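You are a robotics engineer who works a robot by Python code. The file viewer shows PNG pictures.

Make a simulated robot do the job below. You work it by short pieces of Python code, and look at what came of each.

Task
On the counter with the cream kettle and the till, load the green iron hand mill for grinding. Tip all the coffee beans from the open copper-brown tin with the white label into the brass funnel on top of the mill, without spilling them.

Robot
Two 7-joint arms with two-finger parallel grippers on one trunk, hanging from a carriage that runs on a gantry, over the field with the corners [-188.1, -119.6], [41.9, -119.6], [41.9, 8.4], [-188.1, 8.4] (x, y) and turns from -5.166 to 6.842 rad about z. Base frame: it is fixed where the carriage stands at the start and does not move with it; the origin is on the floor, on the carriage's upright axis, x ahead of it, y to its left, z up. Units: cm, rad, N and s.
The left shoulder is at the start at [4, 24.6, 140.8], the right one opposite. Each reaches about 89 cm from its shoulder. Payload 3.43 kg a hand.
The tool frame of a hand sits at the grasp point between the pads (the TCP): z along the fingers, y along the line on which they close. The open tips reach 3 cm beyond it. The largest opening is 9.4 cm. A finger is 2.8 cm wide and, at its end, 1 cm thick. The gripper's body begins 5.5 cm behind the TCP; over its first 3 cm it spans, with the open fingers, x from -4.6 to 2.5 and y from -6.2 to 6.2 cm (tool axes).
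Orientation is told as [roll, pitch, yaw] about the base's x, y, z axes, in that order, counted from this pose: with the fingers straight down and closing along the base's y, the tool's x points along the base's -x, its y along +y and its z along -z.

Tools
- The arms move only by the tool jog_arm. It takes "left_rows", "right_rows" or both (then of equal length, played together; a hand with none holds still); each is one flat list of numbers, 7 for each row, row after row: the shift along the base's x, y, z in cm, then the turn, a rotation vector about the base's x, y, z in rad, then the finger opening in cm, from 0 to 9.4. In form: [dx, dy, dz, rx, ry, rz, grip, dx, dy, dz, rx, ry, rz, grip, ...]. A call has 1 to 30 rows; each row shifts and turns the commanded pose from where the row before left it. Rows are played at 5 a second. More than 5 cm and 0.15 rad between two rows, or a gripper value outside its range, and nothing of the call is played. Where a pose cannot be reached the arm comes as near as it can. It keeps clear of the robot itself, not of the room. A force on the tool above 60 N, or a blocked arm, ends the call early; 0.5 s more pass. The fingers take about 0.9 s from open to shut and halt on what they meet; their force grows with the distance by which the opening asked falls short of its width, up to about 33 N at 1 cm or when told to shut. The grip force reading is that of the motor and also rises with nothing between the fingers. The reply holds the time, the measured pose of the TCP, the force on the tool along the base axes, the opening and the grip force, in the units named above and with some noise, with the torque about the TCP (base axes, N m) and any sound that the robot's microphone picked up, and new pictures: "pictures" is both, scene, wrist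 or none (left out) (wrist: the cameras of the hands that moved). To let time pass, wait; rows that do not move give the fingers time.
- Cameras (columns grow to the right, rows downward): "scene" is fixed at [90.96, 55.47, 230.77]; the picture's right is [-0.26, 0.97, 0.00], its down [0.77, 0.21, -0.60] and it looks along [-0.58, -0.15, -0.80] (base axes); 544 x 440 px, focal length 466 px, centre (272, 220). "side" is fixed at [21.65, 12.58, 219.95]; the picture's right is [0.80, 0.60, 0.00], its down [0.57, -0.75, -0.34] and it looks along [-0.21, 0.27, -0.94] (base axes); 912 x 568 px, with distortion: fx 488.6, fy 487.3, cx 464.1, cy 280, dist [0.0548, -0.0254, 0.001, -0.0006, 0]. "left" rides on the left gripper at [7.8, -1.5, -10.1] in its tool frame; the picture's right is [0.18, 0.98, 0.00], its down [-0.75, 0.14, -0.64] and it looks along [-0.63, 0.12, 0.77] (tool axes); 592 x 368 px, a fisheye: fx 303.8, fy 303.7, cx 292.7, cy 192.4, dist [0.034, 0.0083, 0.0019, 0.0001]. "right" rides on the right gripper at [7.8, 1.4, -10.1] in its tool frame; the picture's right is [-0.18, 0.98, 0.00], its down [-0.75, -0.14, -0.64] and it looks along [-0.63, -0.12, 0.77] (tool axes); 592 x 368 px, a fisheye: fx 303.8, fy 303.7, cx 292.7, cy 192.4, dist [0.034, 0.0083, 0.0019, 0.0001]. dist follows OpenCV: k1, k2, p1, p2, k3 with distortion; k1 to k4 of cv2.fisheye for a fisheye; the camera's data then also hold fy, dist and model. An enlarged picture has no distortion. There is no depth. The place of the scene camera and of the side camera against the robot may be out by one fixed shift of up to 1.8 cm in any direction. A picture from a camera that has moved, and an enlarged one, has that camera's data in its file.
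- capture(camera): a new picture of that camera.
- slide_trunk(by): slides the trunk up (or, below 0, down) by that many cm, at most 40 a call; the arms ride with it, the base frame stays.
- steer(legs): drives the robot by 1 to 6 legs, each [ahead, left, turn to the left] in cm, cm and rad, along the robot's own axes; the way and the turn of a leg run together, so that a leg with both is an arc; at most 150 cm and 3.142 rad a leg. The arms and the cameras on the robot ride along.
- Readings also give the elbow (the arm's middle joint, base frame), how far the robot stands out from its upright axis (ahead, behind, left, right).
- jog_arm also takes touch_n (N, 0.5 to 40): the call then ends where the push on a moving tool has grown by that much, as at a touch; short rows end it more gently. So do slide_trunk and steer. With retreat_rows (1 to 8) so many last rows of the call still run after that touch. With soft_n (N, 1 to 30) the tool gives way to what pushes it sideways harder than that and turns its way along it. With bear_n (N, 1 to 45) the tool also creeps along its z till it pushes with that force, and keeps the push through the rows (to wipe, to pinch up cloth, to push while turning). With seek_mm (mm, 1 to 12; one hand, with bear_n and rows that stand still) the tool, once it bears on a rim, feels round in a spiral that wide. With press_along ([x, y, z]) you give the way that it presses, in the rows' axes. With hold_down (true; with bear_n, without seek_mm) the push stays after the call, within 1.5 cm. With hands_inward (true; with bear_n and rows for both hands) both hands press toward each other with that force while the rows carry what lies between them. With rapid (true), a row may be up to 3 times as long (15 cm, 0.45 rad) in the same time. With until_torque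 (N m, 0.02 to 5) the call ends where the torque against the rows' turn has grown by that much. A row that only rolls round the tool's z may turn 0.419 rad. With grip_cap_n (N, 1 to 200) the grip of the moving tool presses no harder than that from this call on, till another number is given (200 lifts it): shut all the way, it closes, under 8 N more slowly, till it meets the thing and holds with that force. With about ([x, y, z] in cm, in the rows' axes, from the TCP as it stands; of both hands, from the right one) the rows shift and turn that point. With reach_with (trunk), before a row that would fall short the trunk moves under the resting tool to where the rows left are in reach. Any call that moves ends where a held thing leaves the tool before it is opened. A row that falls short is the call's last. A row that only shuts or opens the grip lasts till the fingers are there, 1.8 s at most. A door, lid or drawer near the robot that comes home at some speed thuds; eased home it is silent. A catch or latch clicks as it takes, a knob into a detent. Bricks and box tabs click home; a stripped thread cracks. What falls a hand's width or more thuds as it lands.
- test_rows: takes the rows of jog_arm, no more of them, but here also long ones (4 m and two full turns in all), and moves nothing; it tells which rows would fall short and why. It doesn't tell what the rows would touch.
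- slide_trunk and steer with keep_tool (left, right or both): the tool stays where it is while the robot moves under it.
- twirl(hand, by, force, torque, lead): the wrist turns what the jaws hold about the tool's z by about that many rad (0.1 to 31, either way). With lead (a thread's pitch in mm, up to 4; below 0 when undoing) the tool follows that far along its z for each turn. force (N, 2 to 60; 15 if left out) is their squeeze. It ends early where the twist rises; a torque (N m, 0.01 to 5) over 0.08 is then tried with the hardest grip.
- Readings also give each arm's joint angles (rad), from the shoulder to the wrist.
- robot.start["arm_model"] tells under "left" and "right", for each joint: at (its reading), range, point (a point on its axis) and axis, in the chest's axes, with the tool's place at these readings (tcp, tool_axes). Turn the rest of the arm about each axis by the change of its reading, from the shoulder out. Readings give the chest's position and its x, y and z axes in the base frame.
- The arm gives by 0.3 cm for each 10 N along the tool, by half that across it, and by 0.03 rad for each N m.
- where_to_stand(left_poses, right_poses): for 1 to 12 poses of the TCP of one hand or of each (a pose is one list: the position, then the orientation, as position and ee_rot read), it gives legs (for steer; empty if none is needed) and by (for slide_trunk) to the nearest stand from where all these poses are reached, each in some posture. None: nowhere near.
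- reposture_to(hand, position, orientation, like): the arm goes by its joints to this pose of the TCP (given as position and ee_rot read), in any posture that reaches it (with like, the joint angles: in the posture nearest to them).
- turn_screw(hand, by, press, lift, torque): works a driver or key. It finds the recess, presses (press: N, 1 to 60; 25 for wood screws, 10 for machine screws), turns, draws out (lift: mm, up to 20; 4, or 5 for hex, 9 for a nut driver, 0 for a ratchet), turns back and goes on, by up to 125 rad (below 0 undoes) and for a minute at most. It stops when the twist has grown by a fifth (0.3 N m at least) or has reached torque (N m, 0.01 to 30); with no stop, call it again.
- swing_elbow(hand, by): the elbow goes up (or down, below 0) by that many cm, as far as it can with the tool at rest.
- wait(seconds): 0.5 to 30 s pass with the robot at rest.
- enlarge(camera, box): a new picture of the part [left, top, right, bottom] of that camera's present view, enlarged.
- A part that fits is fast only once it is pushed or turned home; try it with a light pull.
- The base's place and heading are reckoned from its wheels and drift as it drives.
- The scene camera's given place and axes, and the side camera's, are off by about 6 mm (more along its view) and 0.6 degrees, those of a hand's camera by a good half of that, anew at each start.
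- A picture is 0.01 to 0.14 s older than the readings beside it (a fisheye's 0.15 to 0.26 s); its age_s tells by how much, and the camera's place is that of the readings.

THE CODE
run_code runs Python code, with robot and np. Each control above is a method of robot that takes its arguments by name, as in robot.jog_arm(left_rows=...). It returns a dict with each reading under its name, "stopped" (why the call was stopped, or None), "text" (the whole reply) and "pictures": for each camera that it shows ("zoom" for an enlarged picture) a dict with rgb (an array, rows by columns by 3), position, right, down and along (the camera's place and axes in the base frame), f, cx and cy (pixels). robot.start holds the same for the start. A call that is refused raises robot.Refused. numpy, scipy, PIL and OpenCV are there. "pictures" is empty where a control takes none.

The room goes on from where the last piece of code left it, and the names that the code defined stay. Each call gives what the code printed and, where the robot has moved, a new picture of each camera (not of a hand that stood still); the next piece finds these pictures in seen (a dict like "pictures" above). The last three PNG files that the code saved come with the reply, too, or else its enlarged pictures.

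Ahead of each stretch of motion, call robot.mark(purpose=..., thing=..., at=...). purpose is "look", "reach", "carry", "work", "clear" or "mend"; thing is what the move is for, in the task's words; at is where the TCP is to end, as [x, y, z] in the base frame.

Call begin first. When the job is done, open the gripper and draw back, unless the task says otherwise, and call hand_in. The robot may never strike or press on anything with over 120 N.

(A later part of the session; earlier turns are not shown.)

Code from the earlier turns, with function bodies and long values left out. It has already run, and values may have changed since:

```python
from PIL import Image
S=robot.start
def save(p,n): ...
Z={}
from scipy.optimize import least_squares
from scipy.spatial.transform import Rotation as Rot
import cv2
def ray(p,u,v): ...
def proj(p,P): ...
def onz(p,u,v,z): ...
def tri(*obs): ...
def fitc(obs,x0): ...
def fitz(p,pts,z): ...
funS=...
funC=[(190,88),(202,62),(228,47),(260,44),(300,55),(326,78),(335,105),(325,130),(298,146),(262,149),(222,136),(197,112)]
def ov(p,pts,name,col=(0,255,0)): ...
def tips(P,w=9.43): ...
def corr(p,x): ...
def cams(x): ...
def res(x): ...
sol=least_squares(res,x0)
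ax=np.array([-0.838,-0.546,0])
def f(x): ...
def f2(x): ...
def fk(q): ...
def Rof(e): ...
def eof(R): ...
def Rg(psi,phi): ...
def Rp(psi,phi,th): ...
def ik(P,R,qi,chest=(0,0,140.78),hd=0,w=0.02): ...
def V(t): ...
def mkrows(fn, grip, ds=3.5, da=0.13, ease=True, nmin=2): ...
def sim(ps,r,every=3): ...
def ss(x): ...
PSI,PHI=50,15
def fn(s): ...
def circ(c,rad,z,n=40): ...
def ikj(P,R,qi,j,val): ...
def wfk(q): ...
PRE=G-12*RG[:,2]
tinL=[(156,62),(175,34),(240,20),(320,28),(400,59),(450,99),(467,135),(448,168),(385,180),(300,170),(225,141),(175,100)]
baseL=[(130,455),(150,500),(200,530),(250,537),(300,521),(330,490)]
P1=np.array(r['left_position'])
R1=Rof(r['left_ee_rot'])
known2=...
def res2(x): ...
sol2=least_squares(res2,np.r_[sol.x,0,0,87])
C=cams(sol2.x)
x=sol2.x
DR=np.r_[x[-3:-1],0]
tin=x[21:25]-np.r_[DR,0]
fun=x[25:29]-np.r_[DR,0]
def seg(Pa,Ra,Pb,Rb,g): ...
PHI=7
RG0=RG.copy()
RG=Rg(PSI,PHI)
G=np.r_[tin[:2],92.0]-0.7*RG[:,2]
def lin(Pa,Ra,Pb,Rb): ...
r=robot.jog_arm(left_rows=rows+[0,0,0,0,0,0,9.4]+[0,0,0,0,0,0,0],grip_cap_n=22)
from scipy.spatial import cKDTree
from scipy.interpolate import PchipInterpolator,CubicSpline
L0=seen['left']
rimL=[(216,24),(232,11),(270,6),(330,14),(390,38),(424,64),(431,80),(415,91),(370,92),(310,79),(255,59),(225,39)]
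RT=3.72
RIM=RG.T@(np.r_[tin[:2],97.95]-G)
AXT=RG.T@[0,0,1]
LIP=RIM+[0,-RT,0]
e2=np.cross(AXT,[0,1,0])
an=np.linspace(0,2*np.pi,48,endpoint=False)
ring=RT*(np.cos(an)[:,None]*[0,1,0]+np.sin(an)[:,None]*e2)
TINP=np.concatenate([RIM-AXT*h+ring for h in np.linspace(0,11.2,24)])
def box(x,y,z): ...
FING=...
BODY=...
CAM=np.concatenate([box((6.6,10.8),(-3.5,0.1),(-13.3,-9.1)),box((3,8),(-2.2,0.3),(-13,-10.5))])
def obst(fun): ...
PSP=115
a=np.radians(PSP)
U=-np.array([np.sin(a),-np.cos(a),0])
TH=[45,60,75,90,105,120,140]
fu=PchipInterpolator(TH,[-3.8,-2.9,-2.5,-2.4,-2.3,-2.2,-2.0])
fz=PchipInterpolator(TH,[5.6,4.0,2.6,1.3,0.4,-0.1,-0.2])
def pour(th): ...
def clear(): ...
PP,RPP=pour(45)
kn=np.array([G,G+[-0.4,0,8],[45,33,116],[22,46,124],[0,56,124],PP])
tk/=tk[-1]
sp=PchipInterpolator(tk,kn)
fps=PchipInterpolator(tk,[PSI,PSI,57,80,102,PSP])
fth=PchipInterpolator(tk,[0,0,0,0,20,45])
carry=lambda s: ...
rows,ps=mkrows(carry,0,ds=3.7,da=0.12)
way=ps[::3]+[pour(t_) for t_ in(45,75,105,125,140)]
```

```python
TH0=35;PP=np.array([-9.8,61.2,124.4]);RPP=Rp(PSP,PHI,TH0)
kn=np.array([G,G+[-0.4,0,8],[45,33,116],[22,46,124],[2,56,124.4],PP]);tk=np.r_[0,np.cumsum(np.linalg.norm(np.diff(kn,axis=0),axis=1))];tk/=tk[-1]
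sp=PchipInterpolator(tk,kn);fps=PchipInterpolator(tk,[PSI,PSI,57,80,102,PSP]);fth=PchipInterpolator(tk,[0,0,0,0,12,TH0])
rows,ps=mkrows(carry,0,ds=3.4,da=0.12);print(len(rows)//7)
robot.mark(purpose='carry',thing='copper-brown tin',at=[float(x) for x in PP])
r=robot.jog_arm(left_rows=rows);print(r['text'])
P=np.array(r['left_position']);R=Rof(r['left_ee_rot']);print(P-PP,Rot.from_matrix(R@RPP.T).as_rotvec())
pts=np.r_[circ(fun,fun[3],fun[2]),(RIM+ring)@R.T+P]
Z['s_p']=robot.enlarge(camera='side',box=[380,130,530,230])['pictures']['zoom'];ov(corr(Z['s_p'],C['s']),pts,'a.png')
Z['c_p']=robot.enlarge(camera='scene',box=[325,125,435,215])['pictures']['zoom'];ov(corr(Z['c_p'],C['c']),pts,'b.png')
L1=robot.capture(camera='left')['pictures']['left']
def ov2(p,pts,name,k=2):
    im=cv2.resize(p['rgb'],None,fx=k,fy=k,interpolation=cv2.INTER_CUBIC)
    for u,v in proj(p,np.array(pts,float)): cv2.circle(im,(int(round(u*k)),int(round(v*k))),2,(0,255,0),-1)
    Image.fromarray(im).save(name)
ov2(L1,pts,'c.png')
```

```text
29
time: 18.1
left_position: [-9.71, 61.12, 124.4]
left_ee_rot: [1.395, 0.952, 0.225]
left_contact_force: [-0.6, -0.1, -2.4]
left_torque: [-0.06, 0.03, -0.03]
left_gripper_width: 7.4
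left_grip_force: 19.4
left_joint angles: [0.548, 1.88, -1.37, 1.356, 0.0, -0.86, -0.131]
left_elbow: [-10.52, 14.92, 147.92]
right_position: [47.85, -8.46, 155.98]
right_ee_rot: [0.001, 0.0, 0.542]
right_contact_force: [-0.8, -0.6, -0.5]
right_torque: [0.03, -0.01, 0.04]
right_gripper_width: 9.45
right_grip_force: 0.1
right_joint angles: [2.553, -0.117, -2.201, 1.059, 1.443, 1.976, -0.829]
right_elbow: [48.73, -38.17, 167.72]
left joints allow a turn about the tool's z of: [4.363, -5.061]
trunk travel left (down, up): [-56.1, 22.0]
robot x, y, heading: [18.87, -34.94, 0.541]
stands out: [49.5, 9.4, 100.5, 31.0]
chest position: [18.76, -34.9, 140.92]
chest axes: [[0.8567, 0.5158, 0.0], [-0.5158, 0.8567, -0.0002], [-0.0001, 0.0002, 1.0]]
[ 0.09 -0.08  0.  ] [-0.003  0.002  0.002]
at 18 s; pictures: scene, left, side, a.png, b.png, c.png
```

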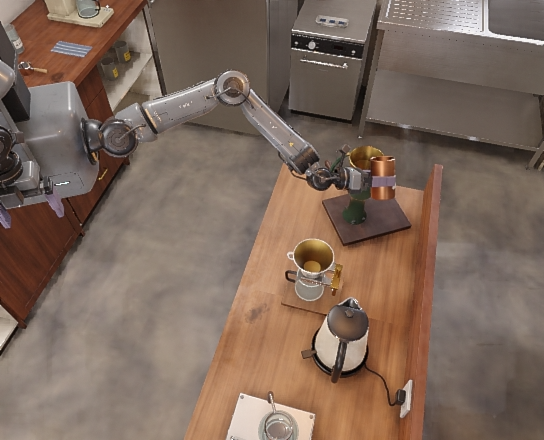

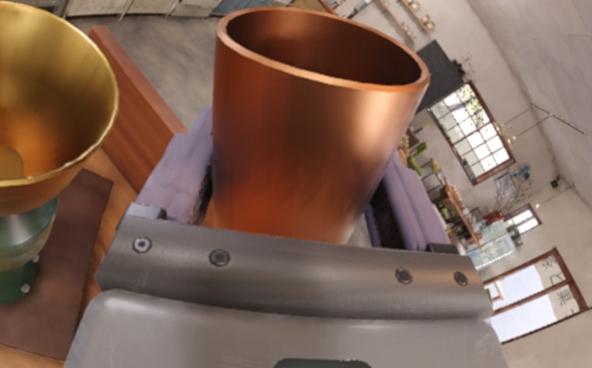

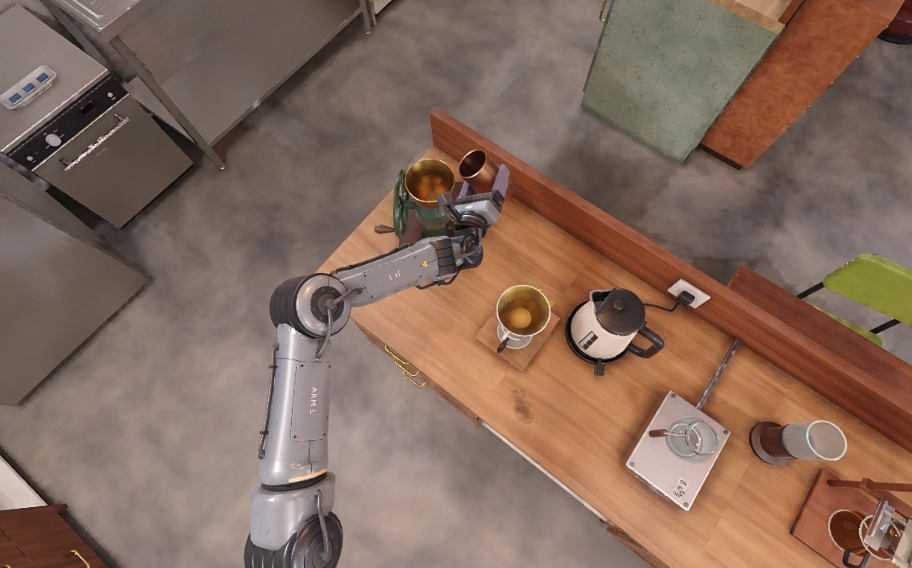

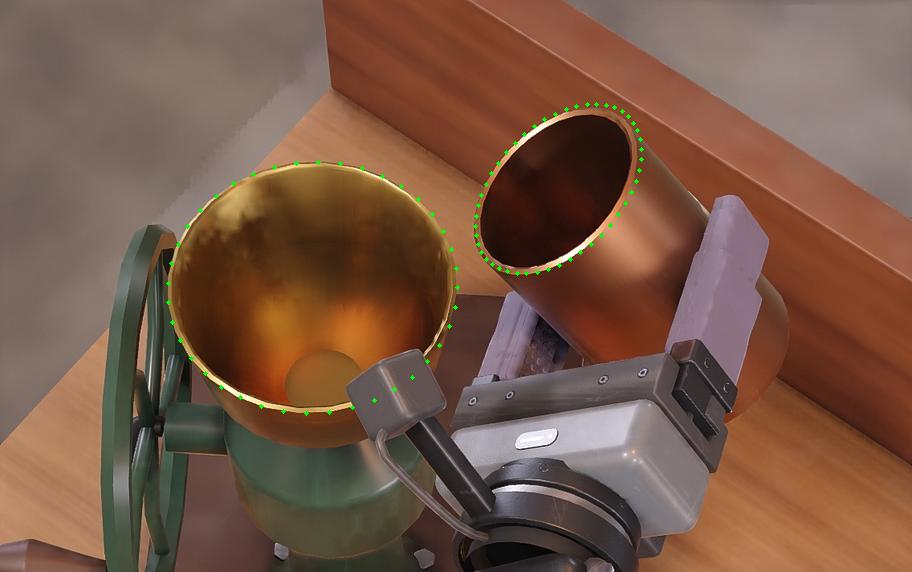

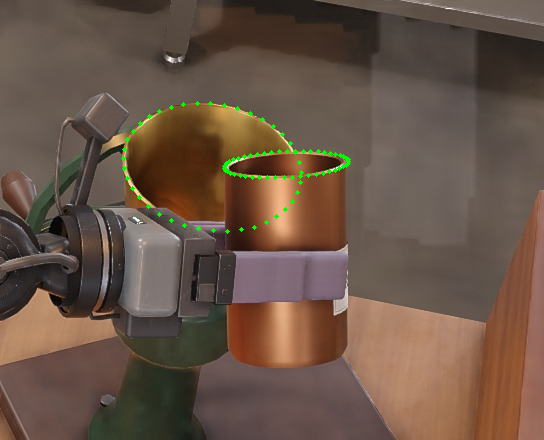

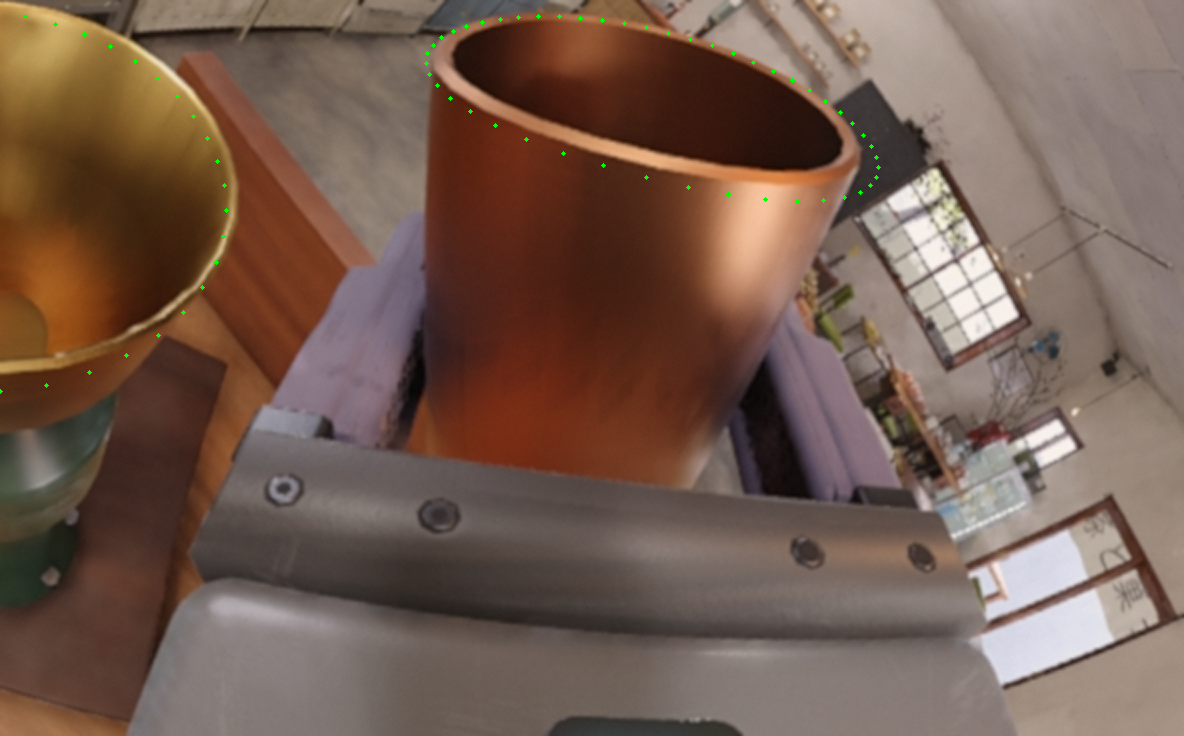

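```python
funL=np.array([(0,2),(60,10),(120,35),(180,80),(222,140),(237,200),(225,262),(190,303),(130,338),(60,364),(0,373)])/2
for z in(118.5,118.8,119.1,119.4): print(z,fitz(L1,funL,z))
Ys,Yc=corr(Z['s_mill'],C['s']),corr(Z['c_mill'],C['c'])
print(fitc([(L1,funL),(Ys,funS),(Yc,funC)],fun))
# tin rim in tool frame from the three views
rimS=[(475,228),(487,180),(530,132),(585,108),(625,117),(639,155),(622,208),(570,258),(520,275),(488,261)]
rimC=[(224,168),(250,155),(290,152),(330,154),(346,162),(325,173),(280,179),(240,176)]
an2=np.linspace(0,2*np.pi,2000);ring2=np.cos(an2)[:,None]*[0,1,0]+np.sin(an2)[:,None]*e2
def f(x,views):
    W=(x[:3]+3.68*ring2)@R.T+P;o=[]
    for p,pts in views:
        for u,v in pts:
            o_,d=ray(p,u,v);w=W-o_;o.append(np.linalg.norm(w-np.outer(w@d,d),axis=1).min())
    return o
vs=[(L1,rimL),(corr(Z['s_p'],C['s']),rimS),(corr(Z['c_p'],C['c']),rimC)]
for v_ in(vs[:1],vs[1:],vs):
    s=least_squares(f,RIM+0.01,args=(v_,),diff_step=None);print(s.x,np.max(s.fun))
```

```text
118.5 (array([-22.87,  56.8 ,   6.22]), np.float64(0.11))
118.8 (array([-22.59,  56.64,   6.07]), np.float64(0.11))
119.1 (array([-22.32,  56.48,   5.92]), np.float64(0.1))
119.4 (array([-22.04,  56.32,   5.77]), np.float64(0.1))
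(array([-22.13,  56.17, 119.14,   5.97]), np.float64(0.32))
[ 5.913 -0.056  0.42 ] 0.07027605311960217
[ 5.829 -0.098 -0.029] 0.06410155929096925
[ 5.904 -0.067 -0.006] 0.20212727992135068
at 18 s; pictures: none, as the robot has not moved
```

```python
fun=np.array([-22.3,56.35,119.0,5.97]);dR=np.array([5.9,-0.06,0.2])-RIM;RIM=RIM+dR;TINP=TINP+dR;LIP=RIM+[0,-3.68,0]
Lc=PP+RPP@LIP-fun[:3];Vv=np.cross([0,0,1],U)
TH=[35,50,65,78,90,105,120,140]
fu=PchipInterpolator(TH,[Lc@U,-4.6,-3.2,-2.75,-2.6,-2.5,-2.3,-2.0]);fz=PchipInterpolator(TH,[Lc[2],5.9,4.3,2.8,1.45,0.45,-0.1,-0.2]);fv=PchipInterpolator(TH,[Lc@Vv,0,0,0,0,0,0,0])
def pour(th):
    R=Rp(PSP,PHI,th);L=fun[:3]+[0,0,fz(th)]+U*fu(th)+Vv*fv(th);return L-R@LIP,R
clear()
def prow(ths): 
    ps=[pour(t_) for t_ in ths];return sum([seg(*a_,*b_,0) for a_,b_ in zip(ps,ps[1:])],[])
print(robot.test_rows(left_rows=prow(np.linspace(35,140,22)))['text'])
F,W=obst(fun);mc=min(F.query(np.r_[TINP,FING,BODY,CAM]@pour(t_)[1].T+pour(t_)[0])[0].min() for t_ in range(35,141,3));print(mc)
def look():
    Z['s_p']=robot.enlarge(camera='side',box=[380,130,530,230])['pictures']['zoom'];save(Z['s_p'],'a.png')
    Z['c_p']=robot.enlarge(camera='scene',box=[325,125,435,215])['pictures']['zoom'];save(Z['c_p'],'b.png')
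if mc>0.65:
    robot.mark(purpose='work',thing='coffee beans into the brass funnel',at=[float(x) for x in pour(140)[0]])
    r=robot.jog_arm(left_rows=prow([35,38,43,48,53,58,62,66,69,72,74,76,78,79.5,81]));print(r['text'],pour(81)[0]);look()
```

```text
45 [-11.   60.6 124.1] {'tin': np.float64(4.1), 'fing': np.float64(2.6), 'body': np.float64(4.0), 'cam': np.float64(9.0)} wheel 16.7
52 [-11.7  60.3 124. ] {'tin': np.float64(3.4), 'fing': np.float64(1.9), 'body': np.float64(3.3), 'cam': np.float64(7.9)} wheel 15.8
60 [-12.4  59.9 124.1] {'tin': np.float64(2.9), 'fing': np.float64(1.4), 'body': np.float64(2.6), 'cam': np.float64(6.8)} wheel 15.1
68 [-13.   59.7 124.2] {'tin': np.float64(2.5), 'fing': np.float64(1.0), 'body': np.float64(2.1), 'cam': np.float64(5.9)} wheel 13.4
75 [-13.4  59.5 124.2] {'tin': np.float64(2.2), 'fing': np.float64(0.8), 'body': np.float64(1.8), 'cam': np.float64(5.0)} wheel 11.9
82 [-13.8  59.3 124.2] {'tin': np.float64(1.8), 'fing': np.float64(0.8), 'body': np.float64(1.7), 'cam': np.float64(4.2)} wheel 10.5
90 [-14.3  59.1 124.2] {'tin': np.float64(1.4), 'fing': np.float64(1.0), 'body': np.float64(1.7), 'cam': np.float64(3.4)} wheel 9.0
98 [-14.8  58.8 124.4] {'tin': np.float64(1.3), 'fing': np.float64(1.1), 'body': np.float64(1.8), 'cam': np.float64(3.0)} wheel 7.9
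105 [-15.4  58.5 124.6] {'tin': np.float64(1.3), 'fing': np.float64(1.2), 'body': np.float64(1.8), 'cam': np.float64(3.0)} wheel 7.2
120 [-16.9  57.8 125.1] {'tin': np.float64(1.7), 'fing': np.float64(1.1), 'body': np.float64(1.7), 'cam': np.float64(3.0)} wheel 6.2
130 [-18.1  57.3 125.4] {'tin': np.float64(2.3), 'fing': np.float64(1.5), 'body': np.float64(1.7), 'cam': np.float64(3.1)} wheel 5.9
140 [-19.3  56.7 125.7] {'tin': np.float64(2.8), 'fing': np.float64(2.0), 'body': np.float64(1.7), 'cam': np.float64(3.1)} wheel 5.3
every row is in reach
0.8163755204201694
time: 21.7
left_position: [-13.63, 59.33, 124.21]
left_ee_rot: [1.553, 0.16, 0.313]
left_contact_force: [0.5, -0.8, -2.7]
left_torque: [-0.06, -0.02, 0.04]
left_gripper_width: 7.4
left_grip_force: 19.4
left_joint angles: [0.698, 1.911, -1.658, 1.36, 0.309, -0.852, 0.539]
left_elbow: [-12.24, 13.57, 147.08]
right_position: [47.85, -8.46, 155.98]
right_ee_rot: [0.001, 0.001, 0.542]
right_contact_force: [0.2, 0.5, 0.0]
right_torque: [-0.04, -0.01, -0.02]
right_gripper_width: 9.45
right_grip_force: 0.0
right_joint angles: [2.553, -0.119, -2.201, 1.059, 1.442, 1.976, -0.829]
right_elbow: [48.73, -38.17, 167.72]
left joints allow a turn about the tool's z of: [5.236, -4.363]
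trunk travel left (down, up): [-56.1, 22.0]
robot x, y, heading: [18.87, -34.94, 0.541]
stands out: [49.5, 9.4, 100.8, 31.0]
chest position: [18.76, -34.9, 140.92]
chest axes: [[0.8567, 0.5158, -0.0001], [-0.5158, 0.8567, -0.0002], [-0.0001, 0.0002, 1.0]] [-13.714  59.341 124.226]
at 22 s; pictures: scene, left, side, a.png, b.png
```

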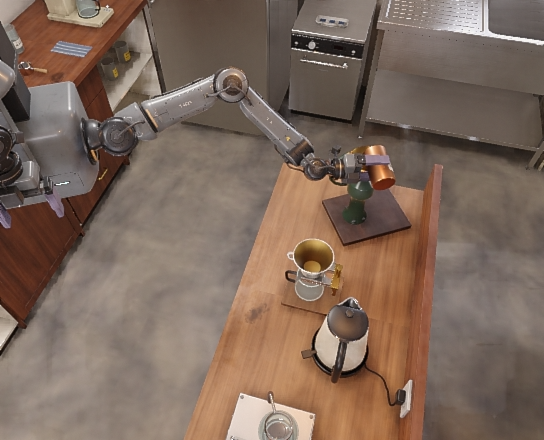

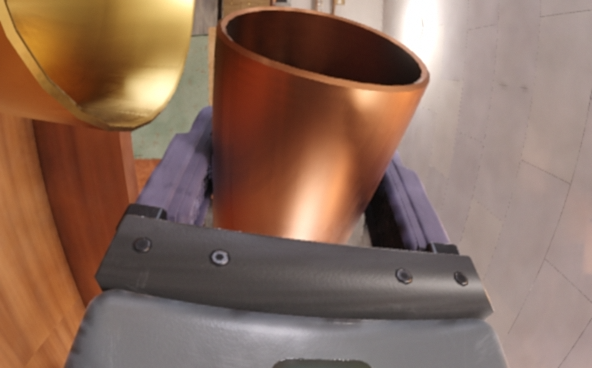

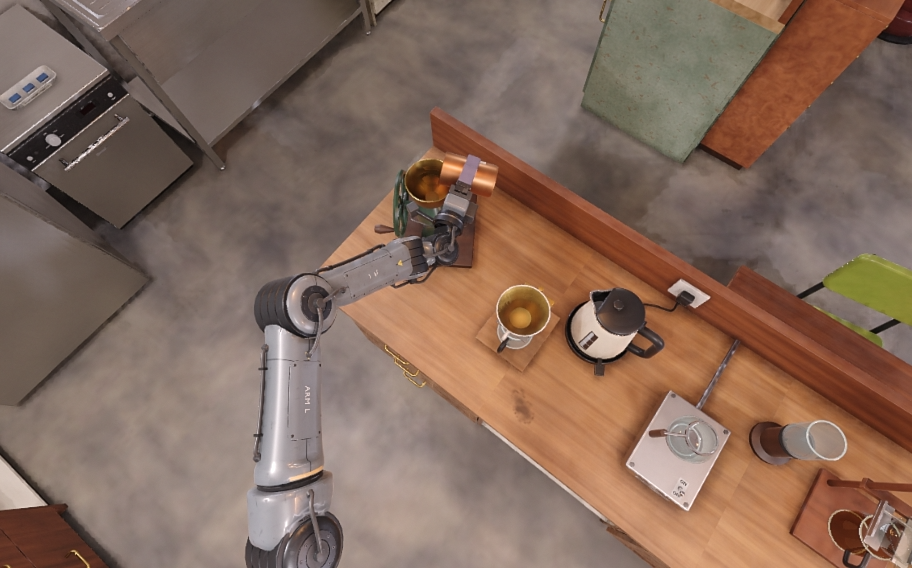

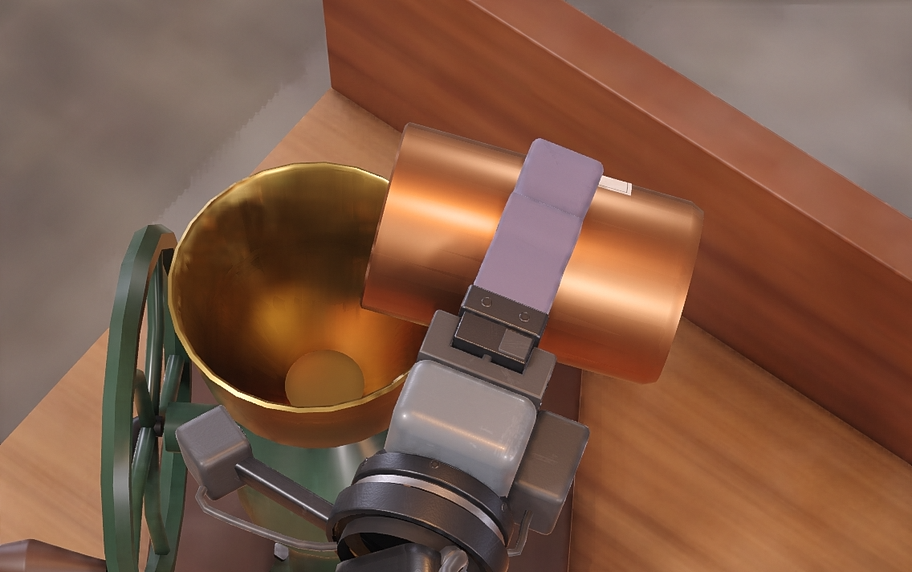

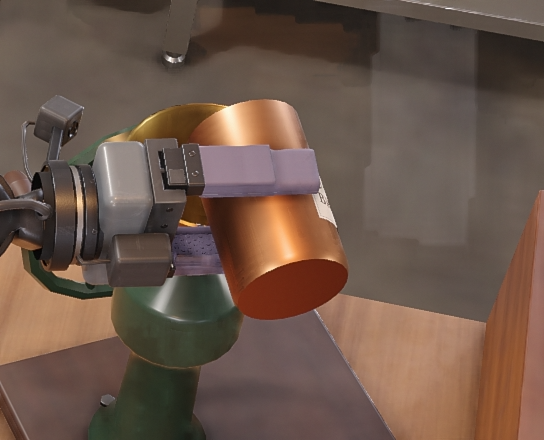

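```python
r=robot.jog_arm(left_rows=prow(np.linspace(81,108,23)));print(r['text'],pour(108)[0]);look()
```

```text
time: 27.1
left_position: [-15.58, 58.43, 124.63]
left_ee_rot: [1.611, -0.313, 0.309]
left_contact_force: [-0.2, 0.0, -2.4]
left_torque: [-0.02, 0.04, -0.02]
left_gripper_width: 7.4
left_grip_force: 19.9
left_joint angles: [0.848, 1.922, -1.817, 1.349, 0.445, -0.859, 0.908]
left_elbow: [-13.74, 12.66, 146.24]
right_position: [47.85, -8.46, 155.98]
right_ee_rot: [0.001, 0.001, 0.542]
right_contact_force: [-0.5, 0.3, 0.0]
right_torque: [-0.01, 0.02, 0.03]
right_gripper_width: 9.45
right_grip_force: 0.0
right_joint angles: [2.553, -0.117, -2.201, 1.059, 1.442, 1.976, -0.829]
right_elbow: [48.73, -38.17, 167.72]
left joints allow a turn about the tool's z of: [5.76, -3.84]
trunk travel left (down, up): [-56.1, 22.0]
robot x, y, heading: [18.87, -34.94, 0.541]
stands out: [49.5, 11.0, 101.1, 31.0]
chest position: [18.76, -34.9, 140.92]
chest axes: [[0.8567, 0.5158, -0.0001], [-0.5158, 0.8567, -0.0002], [0.0, 0.0002, 1.0]] [-15.696  58.417 124.665]
at 28 s; pictures: scene, left, side, a.png, b.png
```

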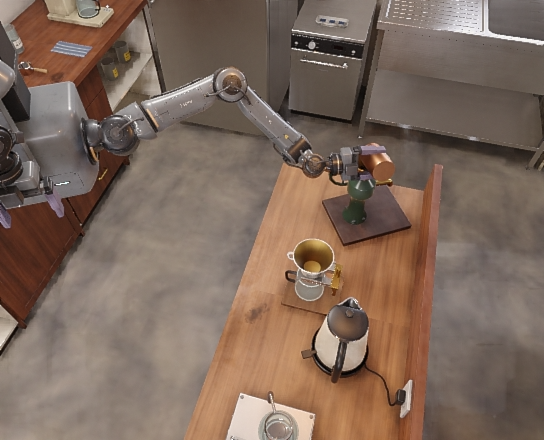

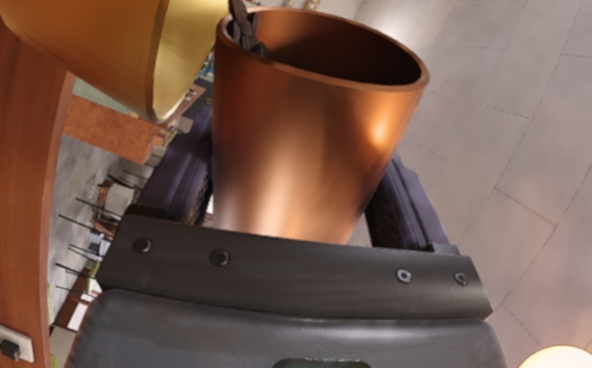

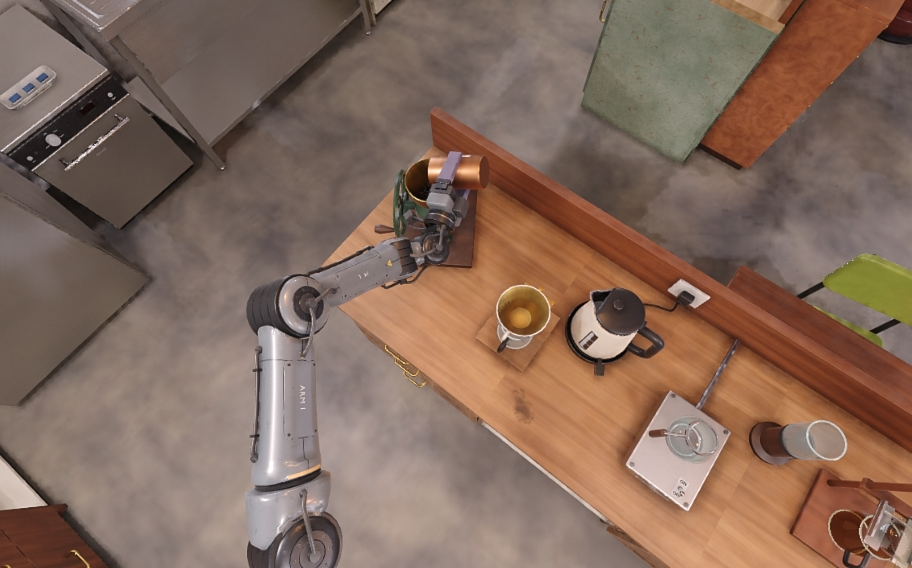

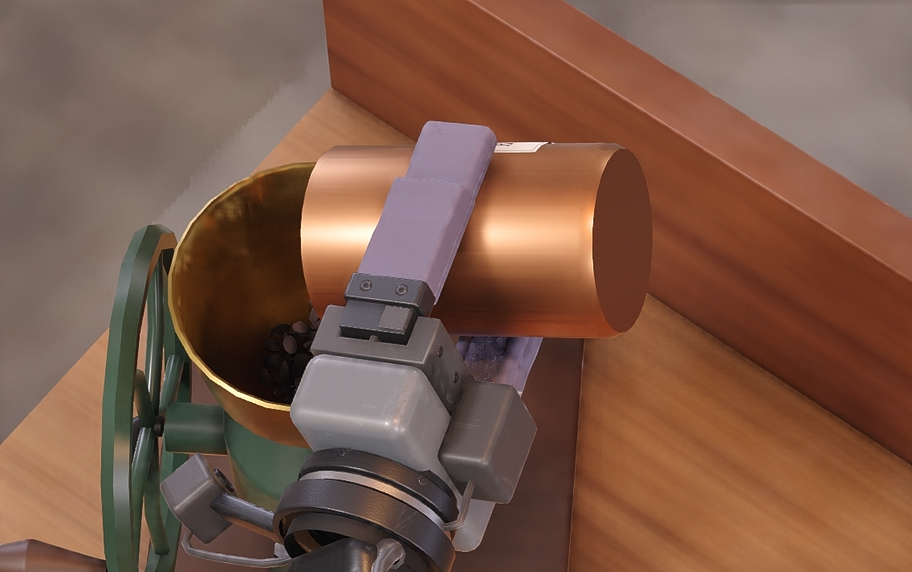

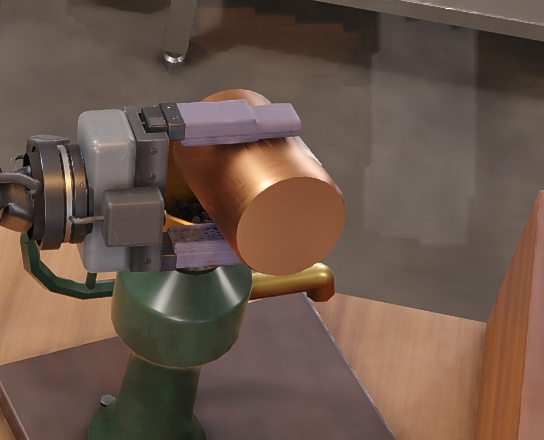

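```python
ths=np.r_[np.linspace(108,121,14),122.5,124.5,127,130,133,136,138.5,140]
r=robot.jog_arm(left_rows=prow(ths)+[0,0,0,0,0,0,0]*4);print(r['text'],pour(140)[0]);look()
```

```text
time: 34.4
left_position: [-19.26, 56.64, 125.68]
left_ee_rot: [1.714, -0.866, 0.247]
left_contact_force: [-0.2, -0.4, -2.1]
left_mean force: [-0.11, -0.04, -1.15]
left_torque: [-0.03, 0.03, -0.02]
left_gripper_width: 7.4
left_grip_force: 19.8
left_joint angles: [1.016, 1.969, -1.981, 1.342, 0.565, -0.857, 1.358]
left_elbow: [-15.29, 11.09, 145.42]
right_position: [47.85, -8.46, 155.98]
right_ee_rot: [0.001, 0.001, 0.542]
right_contact_force: [0.3, -0.1, -0.1]
right_mean force: [-0.01, -0.01, 0.29]
right_torque: [0.03, 0.03, -0.02]
right_gripper_width: 9.45
right_grip_force: 0.2
right_joint angles: [2.553, -0.119, -2.201, 1.059, 1.442, 1.976, -0.829]
right_elbow: [48.73, -38.17, 167.72]
left joints allow a turn about the tool's z of: [6.283, -3.316]
trunk travel left (down, up): [-56.1, 22.0]
robot x, y, heading: [18.87, -34.94, 0.541]
stands out: [49.5, 13.6, 101.7, 31.0]
chest position: [18.76, -34.89, 140.92]
chest axes: [[0.8567, 0.5158, 0.0], [-0.5158, 0.8567, -0.0001], [-0.0001, 0.0001, 1.0]] [-19.299  56.737 125.671]
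at 34 s; pictures: scene, left, side, a.png, b.png
```

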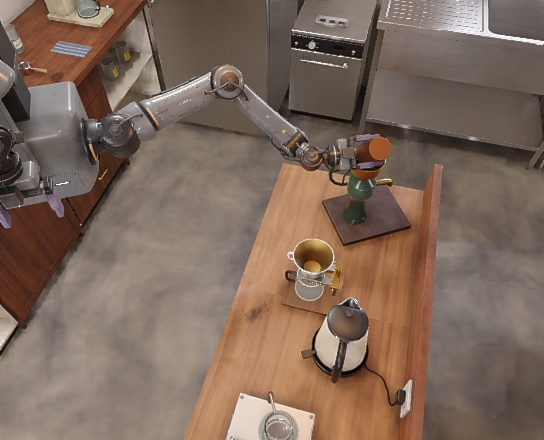

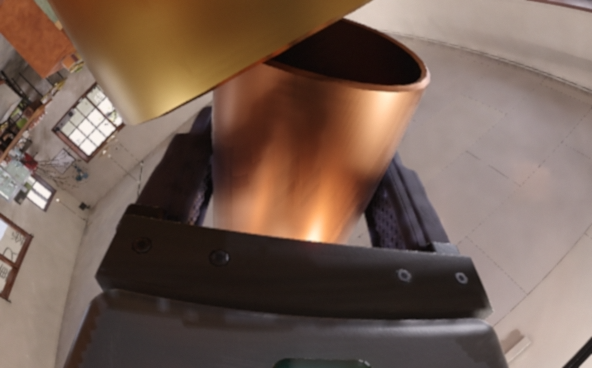

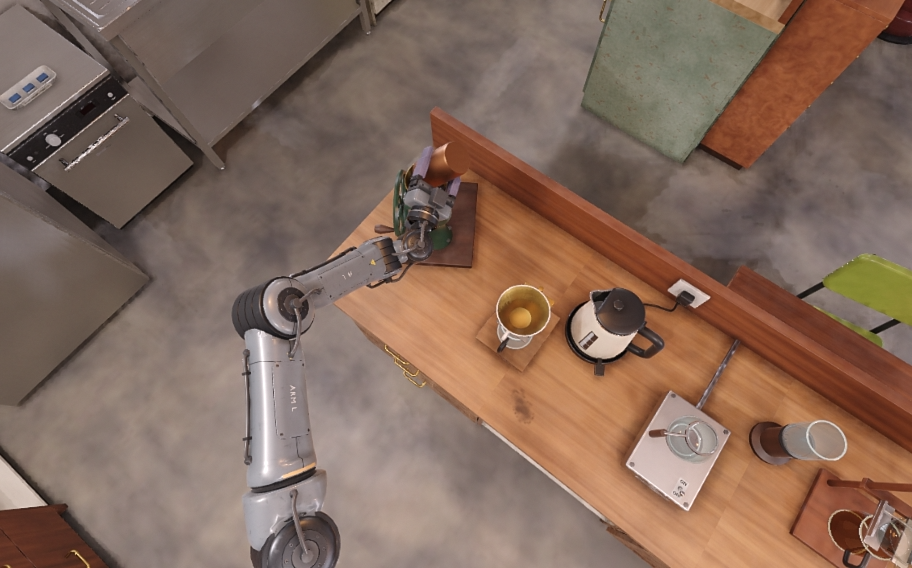

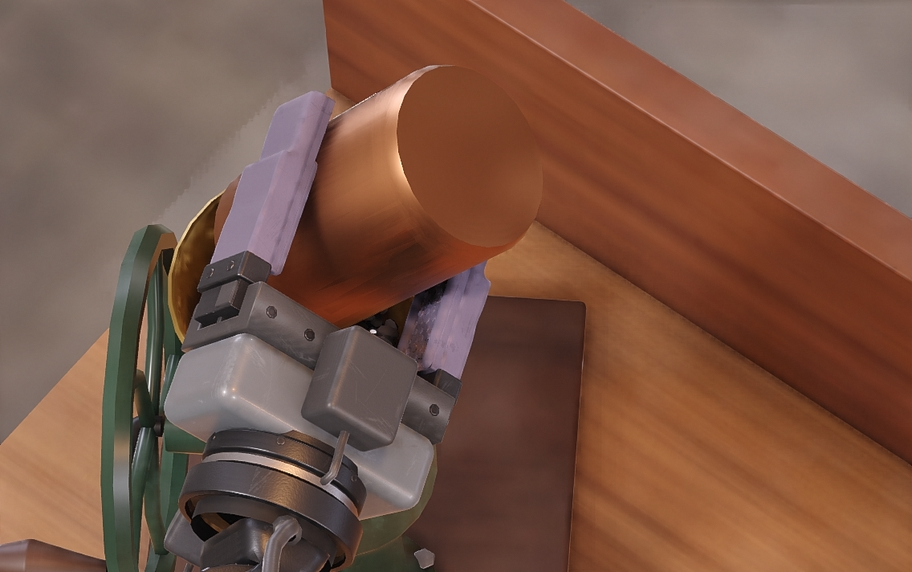

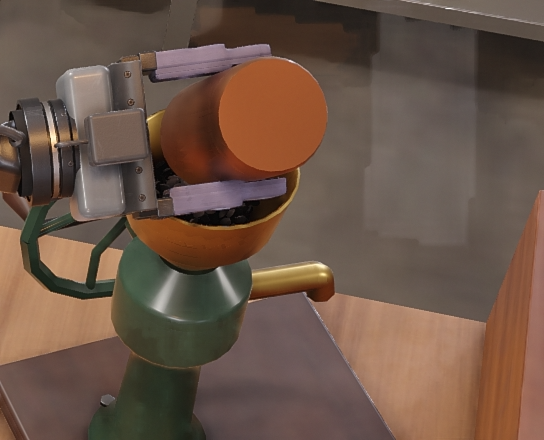

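```python
def gam(p,n,g=0.55): Image.fromarray((255*(p['rgb']/255.)**g).astype(np.uint8)).save(n)
z=robot.enlarge(camera='scene',box=[342,138,398,184])['pictures']['zoom'];gam(z,'a.png')
z=robot.enlarge(camera='left',box=[200,0,440,130])['pictures']['zoom'];gam(z,'b.png')
```

```text
at 34 s; pictures: a.png, b.png
```

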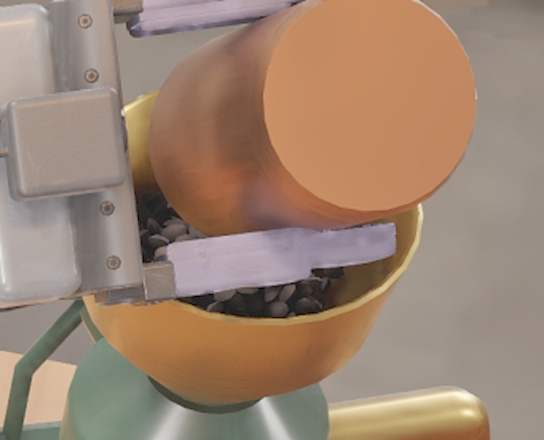

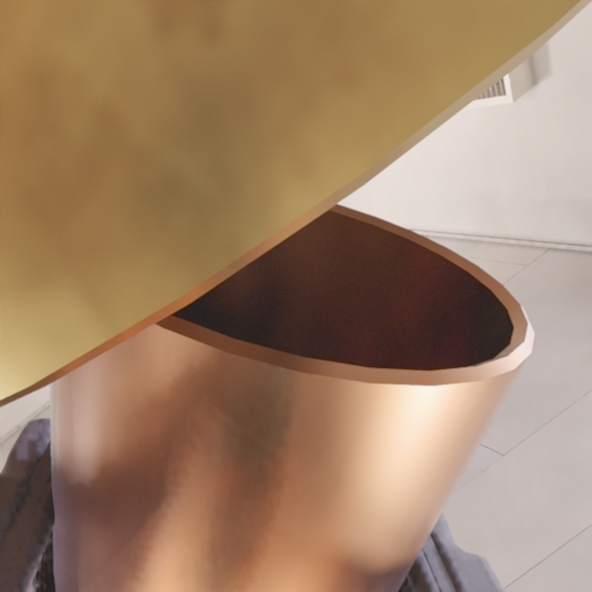

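```python
def up(s):
    P,R=pour(140-7*s*s);return P+[0,0,3.0*s],R
rows,ps=mkrows(up,0,ds=0.7);PU,RU=up(1)
robot.mark(purpose='work',thing='coffee beans into the brass funnel',at=[float(x) for x in PU])
r=robot.jog_arm(left_rows=rows);print(r['text']);look()
z=robot.enlarge(camera='left',box=[170,0,440,130])['pictures']['zoom'];gam(z,'c.png')
```

```text
time: 35.9
left_position: [-18.41, 57.01, 128.58]
left_ee_rot: [1.688, -0.747, 0.27]
left_contact_force: [0.8, 0.5, -1.1]
left_torque: [-0.03, 0.04, 0.05]
left_gripper_width: 7.4
left_grip_force: 19.5
left_joint angles: [0.972, 2.021, -1.859, 1.396, 0.497, -0.834, 1.22]
left_elbow: [-15.84, 10.15, 147.11]
right_position: [47.86, -8.46, 155.98]
right_ee_rot: [0.001, 0.001, 0.542]
right_contact_force: [0.4, 1.0, -0.1]
right_torque: [-0.07, 0.01, -0.01]
right_gripper_width: 9.45
right_grip_force: 0.0
right_joint angles: [2.553, -0.119, -2.201, 1.059, 1.442, 1.976, -0.829]
right_elbow: [48.73, -38.17, 167.72]
left joints allow a turn about the tool's z of: [6.283, -3.491]
trunk travel left (down, up): [-56.1, 22.0]
robot x, y, heading: [18.87, -34.94, 0.541]
stands out: [49.5, 14.6, 101.5, 31.0]
chest position: [18.77, -34.89, 140.92]
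chest axes: [[0.8567, 0.5158, 0.0], [-0.5158, 0.8567, -0.0001], [-0.0001, 0.0001, 1.0]]
at 36 s; pictures: scene, left, side, a.png, b.png, c.png
```

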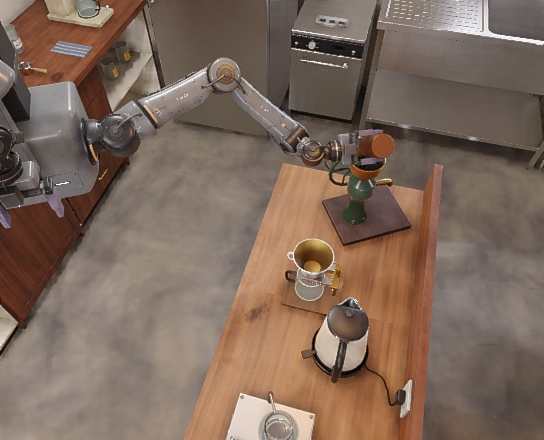

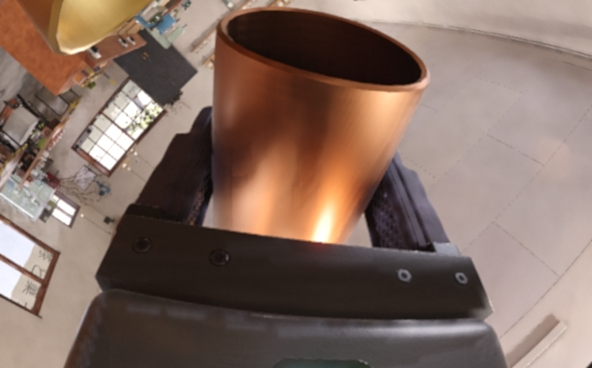

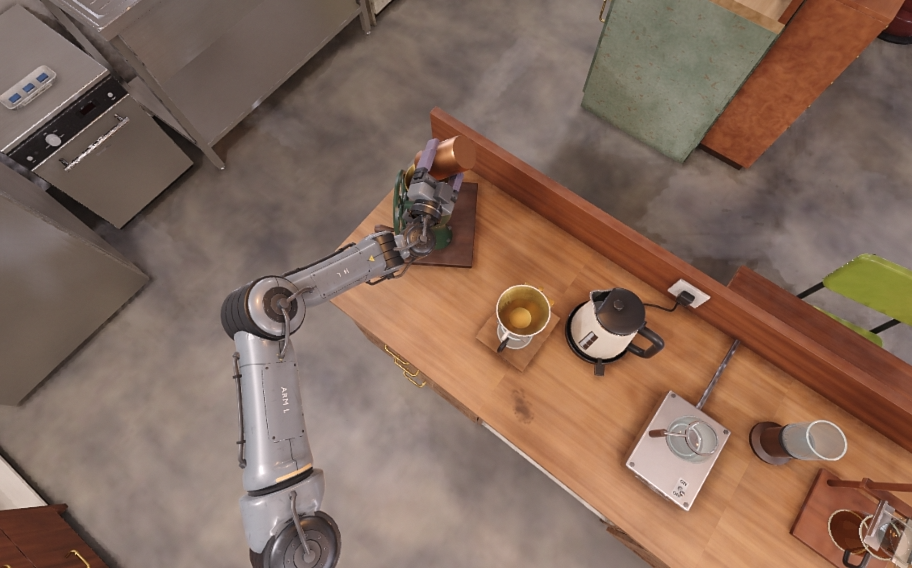

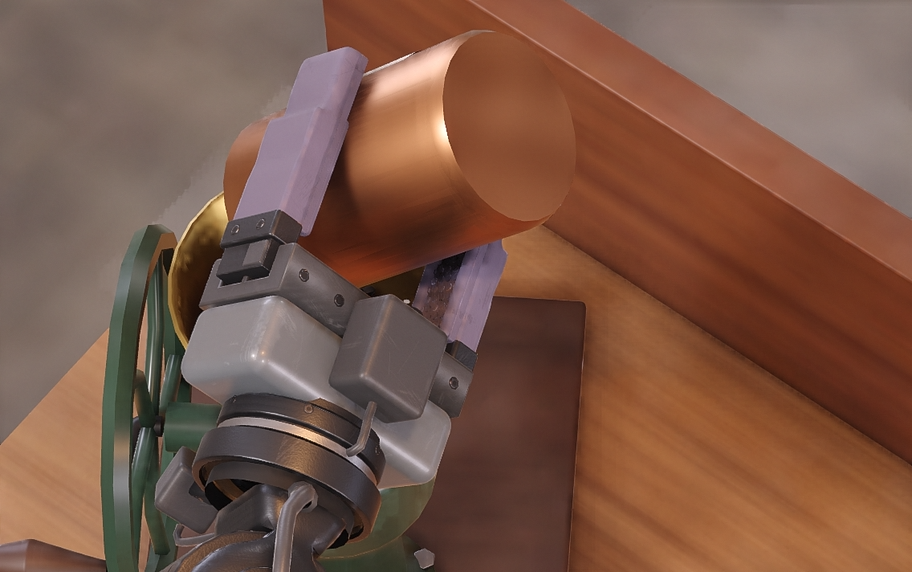

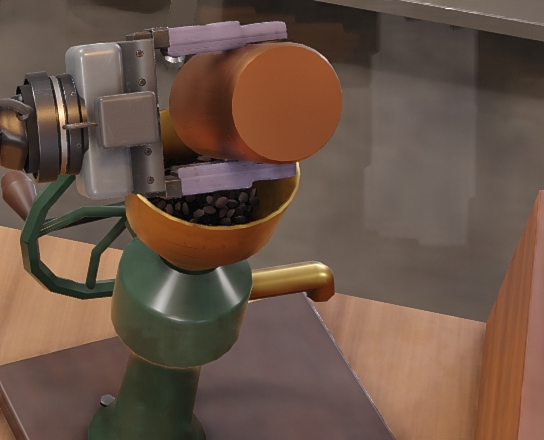

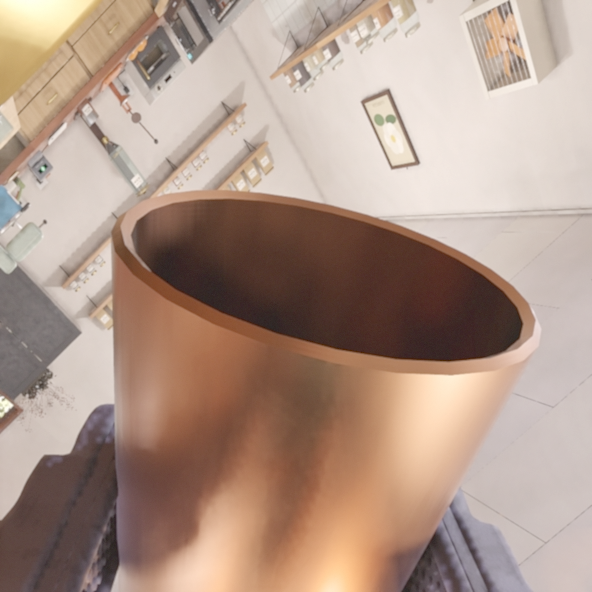

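```python
PM=np.array([27,43,123.5]);dcam=np.array([21.4,11.3,219.3])-PM;dcam/=np.linalg.norm(dcam)
def Rb(psi,th,lean):
    a=np.radians(psi);return Rot.from_rotvec(np.radians(lean)*np.array([np.sin(a),-np.cos(a),0])).as_matrix()@Rp(psi,PHI,th)
s=least_squares(lambda x:Rb(76,*x)@AXT-dcam,[0,10]);print(s.x)
tk=[0,0.3,0.55,0.8,1]
sp=PchipInterpolator(tk,np.array([PU,[-14,59,128.4],[-5,59,127.6],[12,52,126],PM]));fo=PchipInterpolator(tk,np.array([[115,133,0],[115,88,0],[108,50,2],[92,20,10],[76,*s.x]]))
back=lambda s:(sp(s),Rb(*fo(s)))
rows,ps=mkrows(back,0,ds=3.8,da=0.125);print(len(rows)//7)
mc=min(F.query(np.r_[TINP,FING,BODY,CAM]@R_.T+P_)[0].min() for P_,R_ in ps);t_=robot.test_rows(left_rows=rows)['text'];print(mc,t_)
if mc>2 and 'every row' in t_:
    robot.mark(purpose='carry',thing='copper-brown tin',at=[float(x) for x in G])
    r=robot.jog_arm(left_rows=rows);print(r['text'])
    PS=corr(S['pictures']['side'],C['s']);u,v=proj(PS,PM)[0]
    z=robot.enlarge(camera='side',box=[int(u-55),int(v-38),int(u+55),int(v+38)])['pictures']['zoom'];gam(z,'a.png')
    z=robot.enlarge(camera='side',box=[320,130,560,310])['pictures']['zoom'];gam(z,'b.png',0.75)
    z=robot.enlarge(camera='scene',box=[285,135,445,265])['pictures']['zoom'];gam(z,'c.png',0.75)
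```

```text
[-1.267 18.532]
24
2.8486354487219074 every row is in reach
time: 41.4
left_position: [26.84, 43.08, 123.6]
left_ee_rot: [-3.062, 1.37, 1.413]
left_contact_force: [-0.5, -0.1, 0.0]
left_torque: [-0.03, -0.01, -0.05]
left_gripper_width: 7.4
left_grip_force: 19.7
left_joint angles: [-1.002, 2.557, -0.524, 1.918, 0.815, -1.669, -0.675]
left_elbow: [20.32, 17.84, 153.31]
right_position: [47.85, -8.45, 155.96]
right_ee_rot: [0.0, -0.001, 0.542]
right_contact_force: [0.5, 0.6, -1.0]
right_torque: [-0.02, -0.01, 0.0]
right_gripper_width: 9.45
right_grip_force: 0.2
right_joint angles: [2.555, -0.119, -2.204, 1.059, 1.442, 1.972, -0.833]
right_elbow: [48.73, -38.17, 167.72]
left joints allow a turn about the tool's z of: [3.665, -3.665]
trunk travel left (down, up): [-56.1, 22.0]
robot x, y, heading: [18.87, -34.94, 0.541]
stands out: [52.8, 9.4, 68.3, 31.0]
chest position: [18.76, -34.88, 140.89]
chest axes: [[0.8567, 0.5158, 0.0], [-0.5158, 0.8567, 0.0], [0.0, 0.0, 1.0]]
at 41 s; pictures: scene, left, side, a.png, b.png, c.png
```

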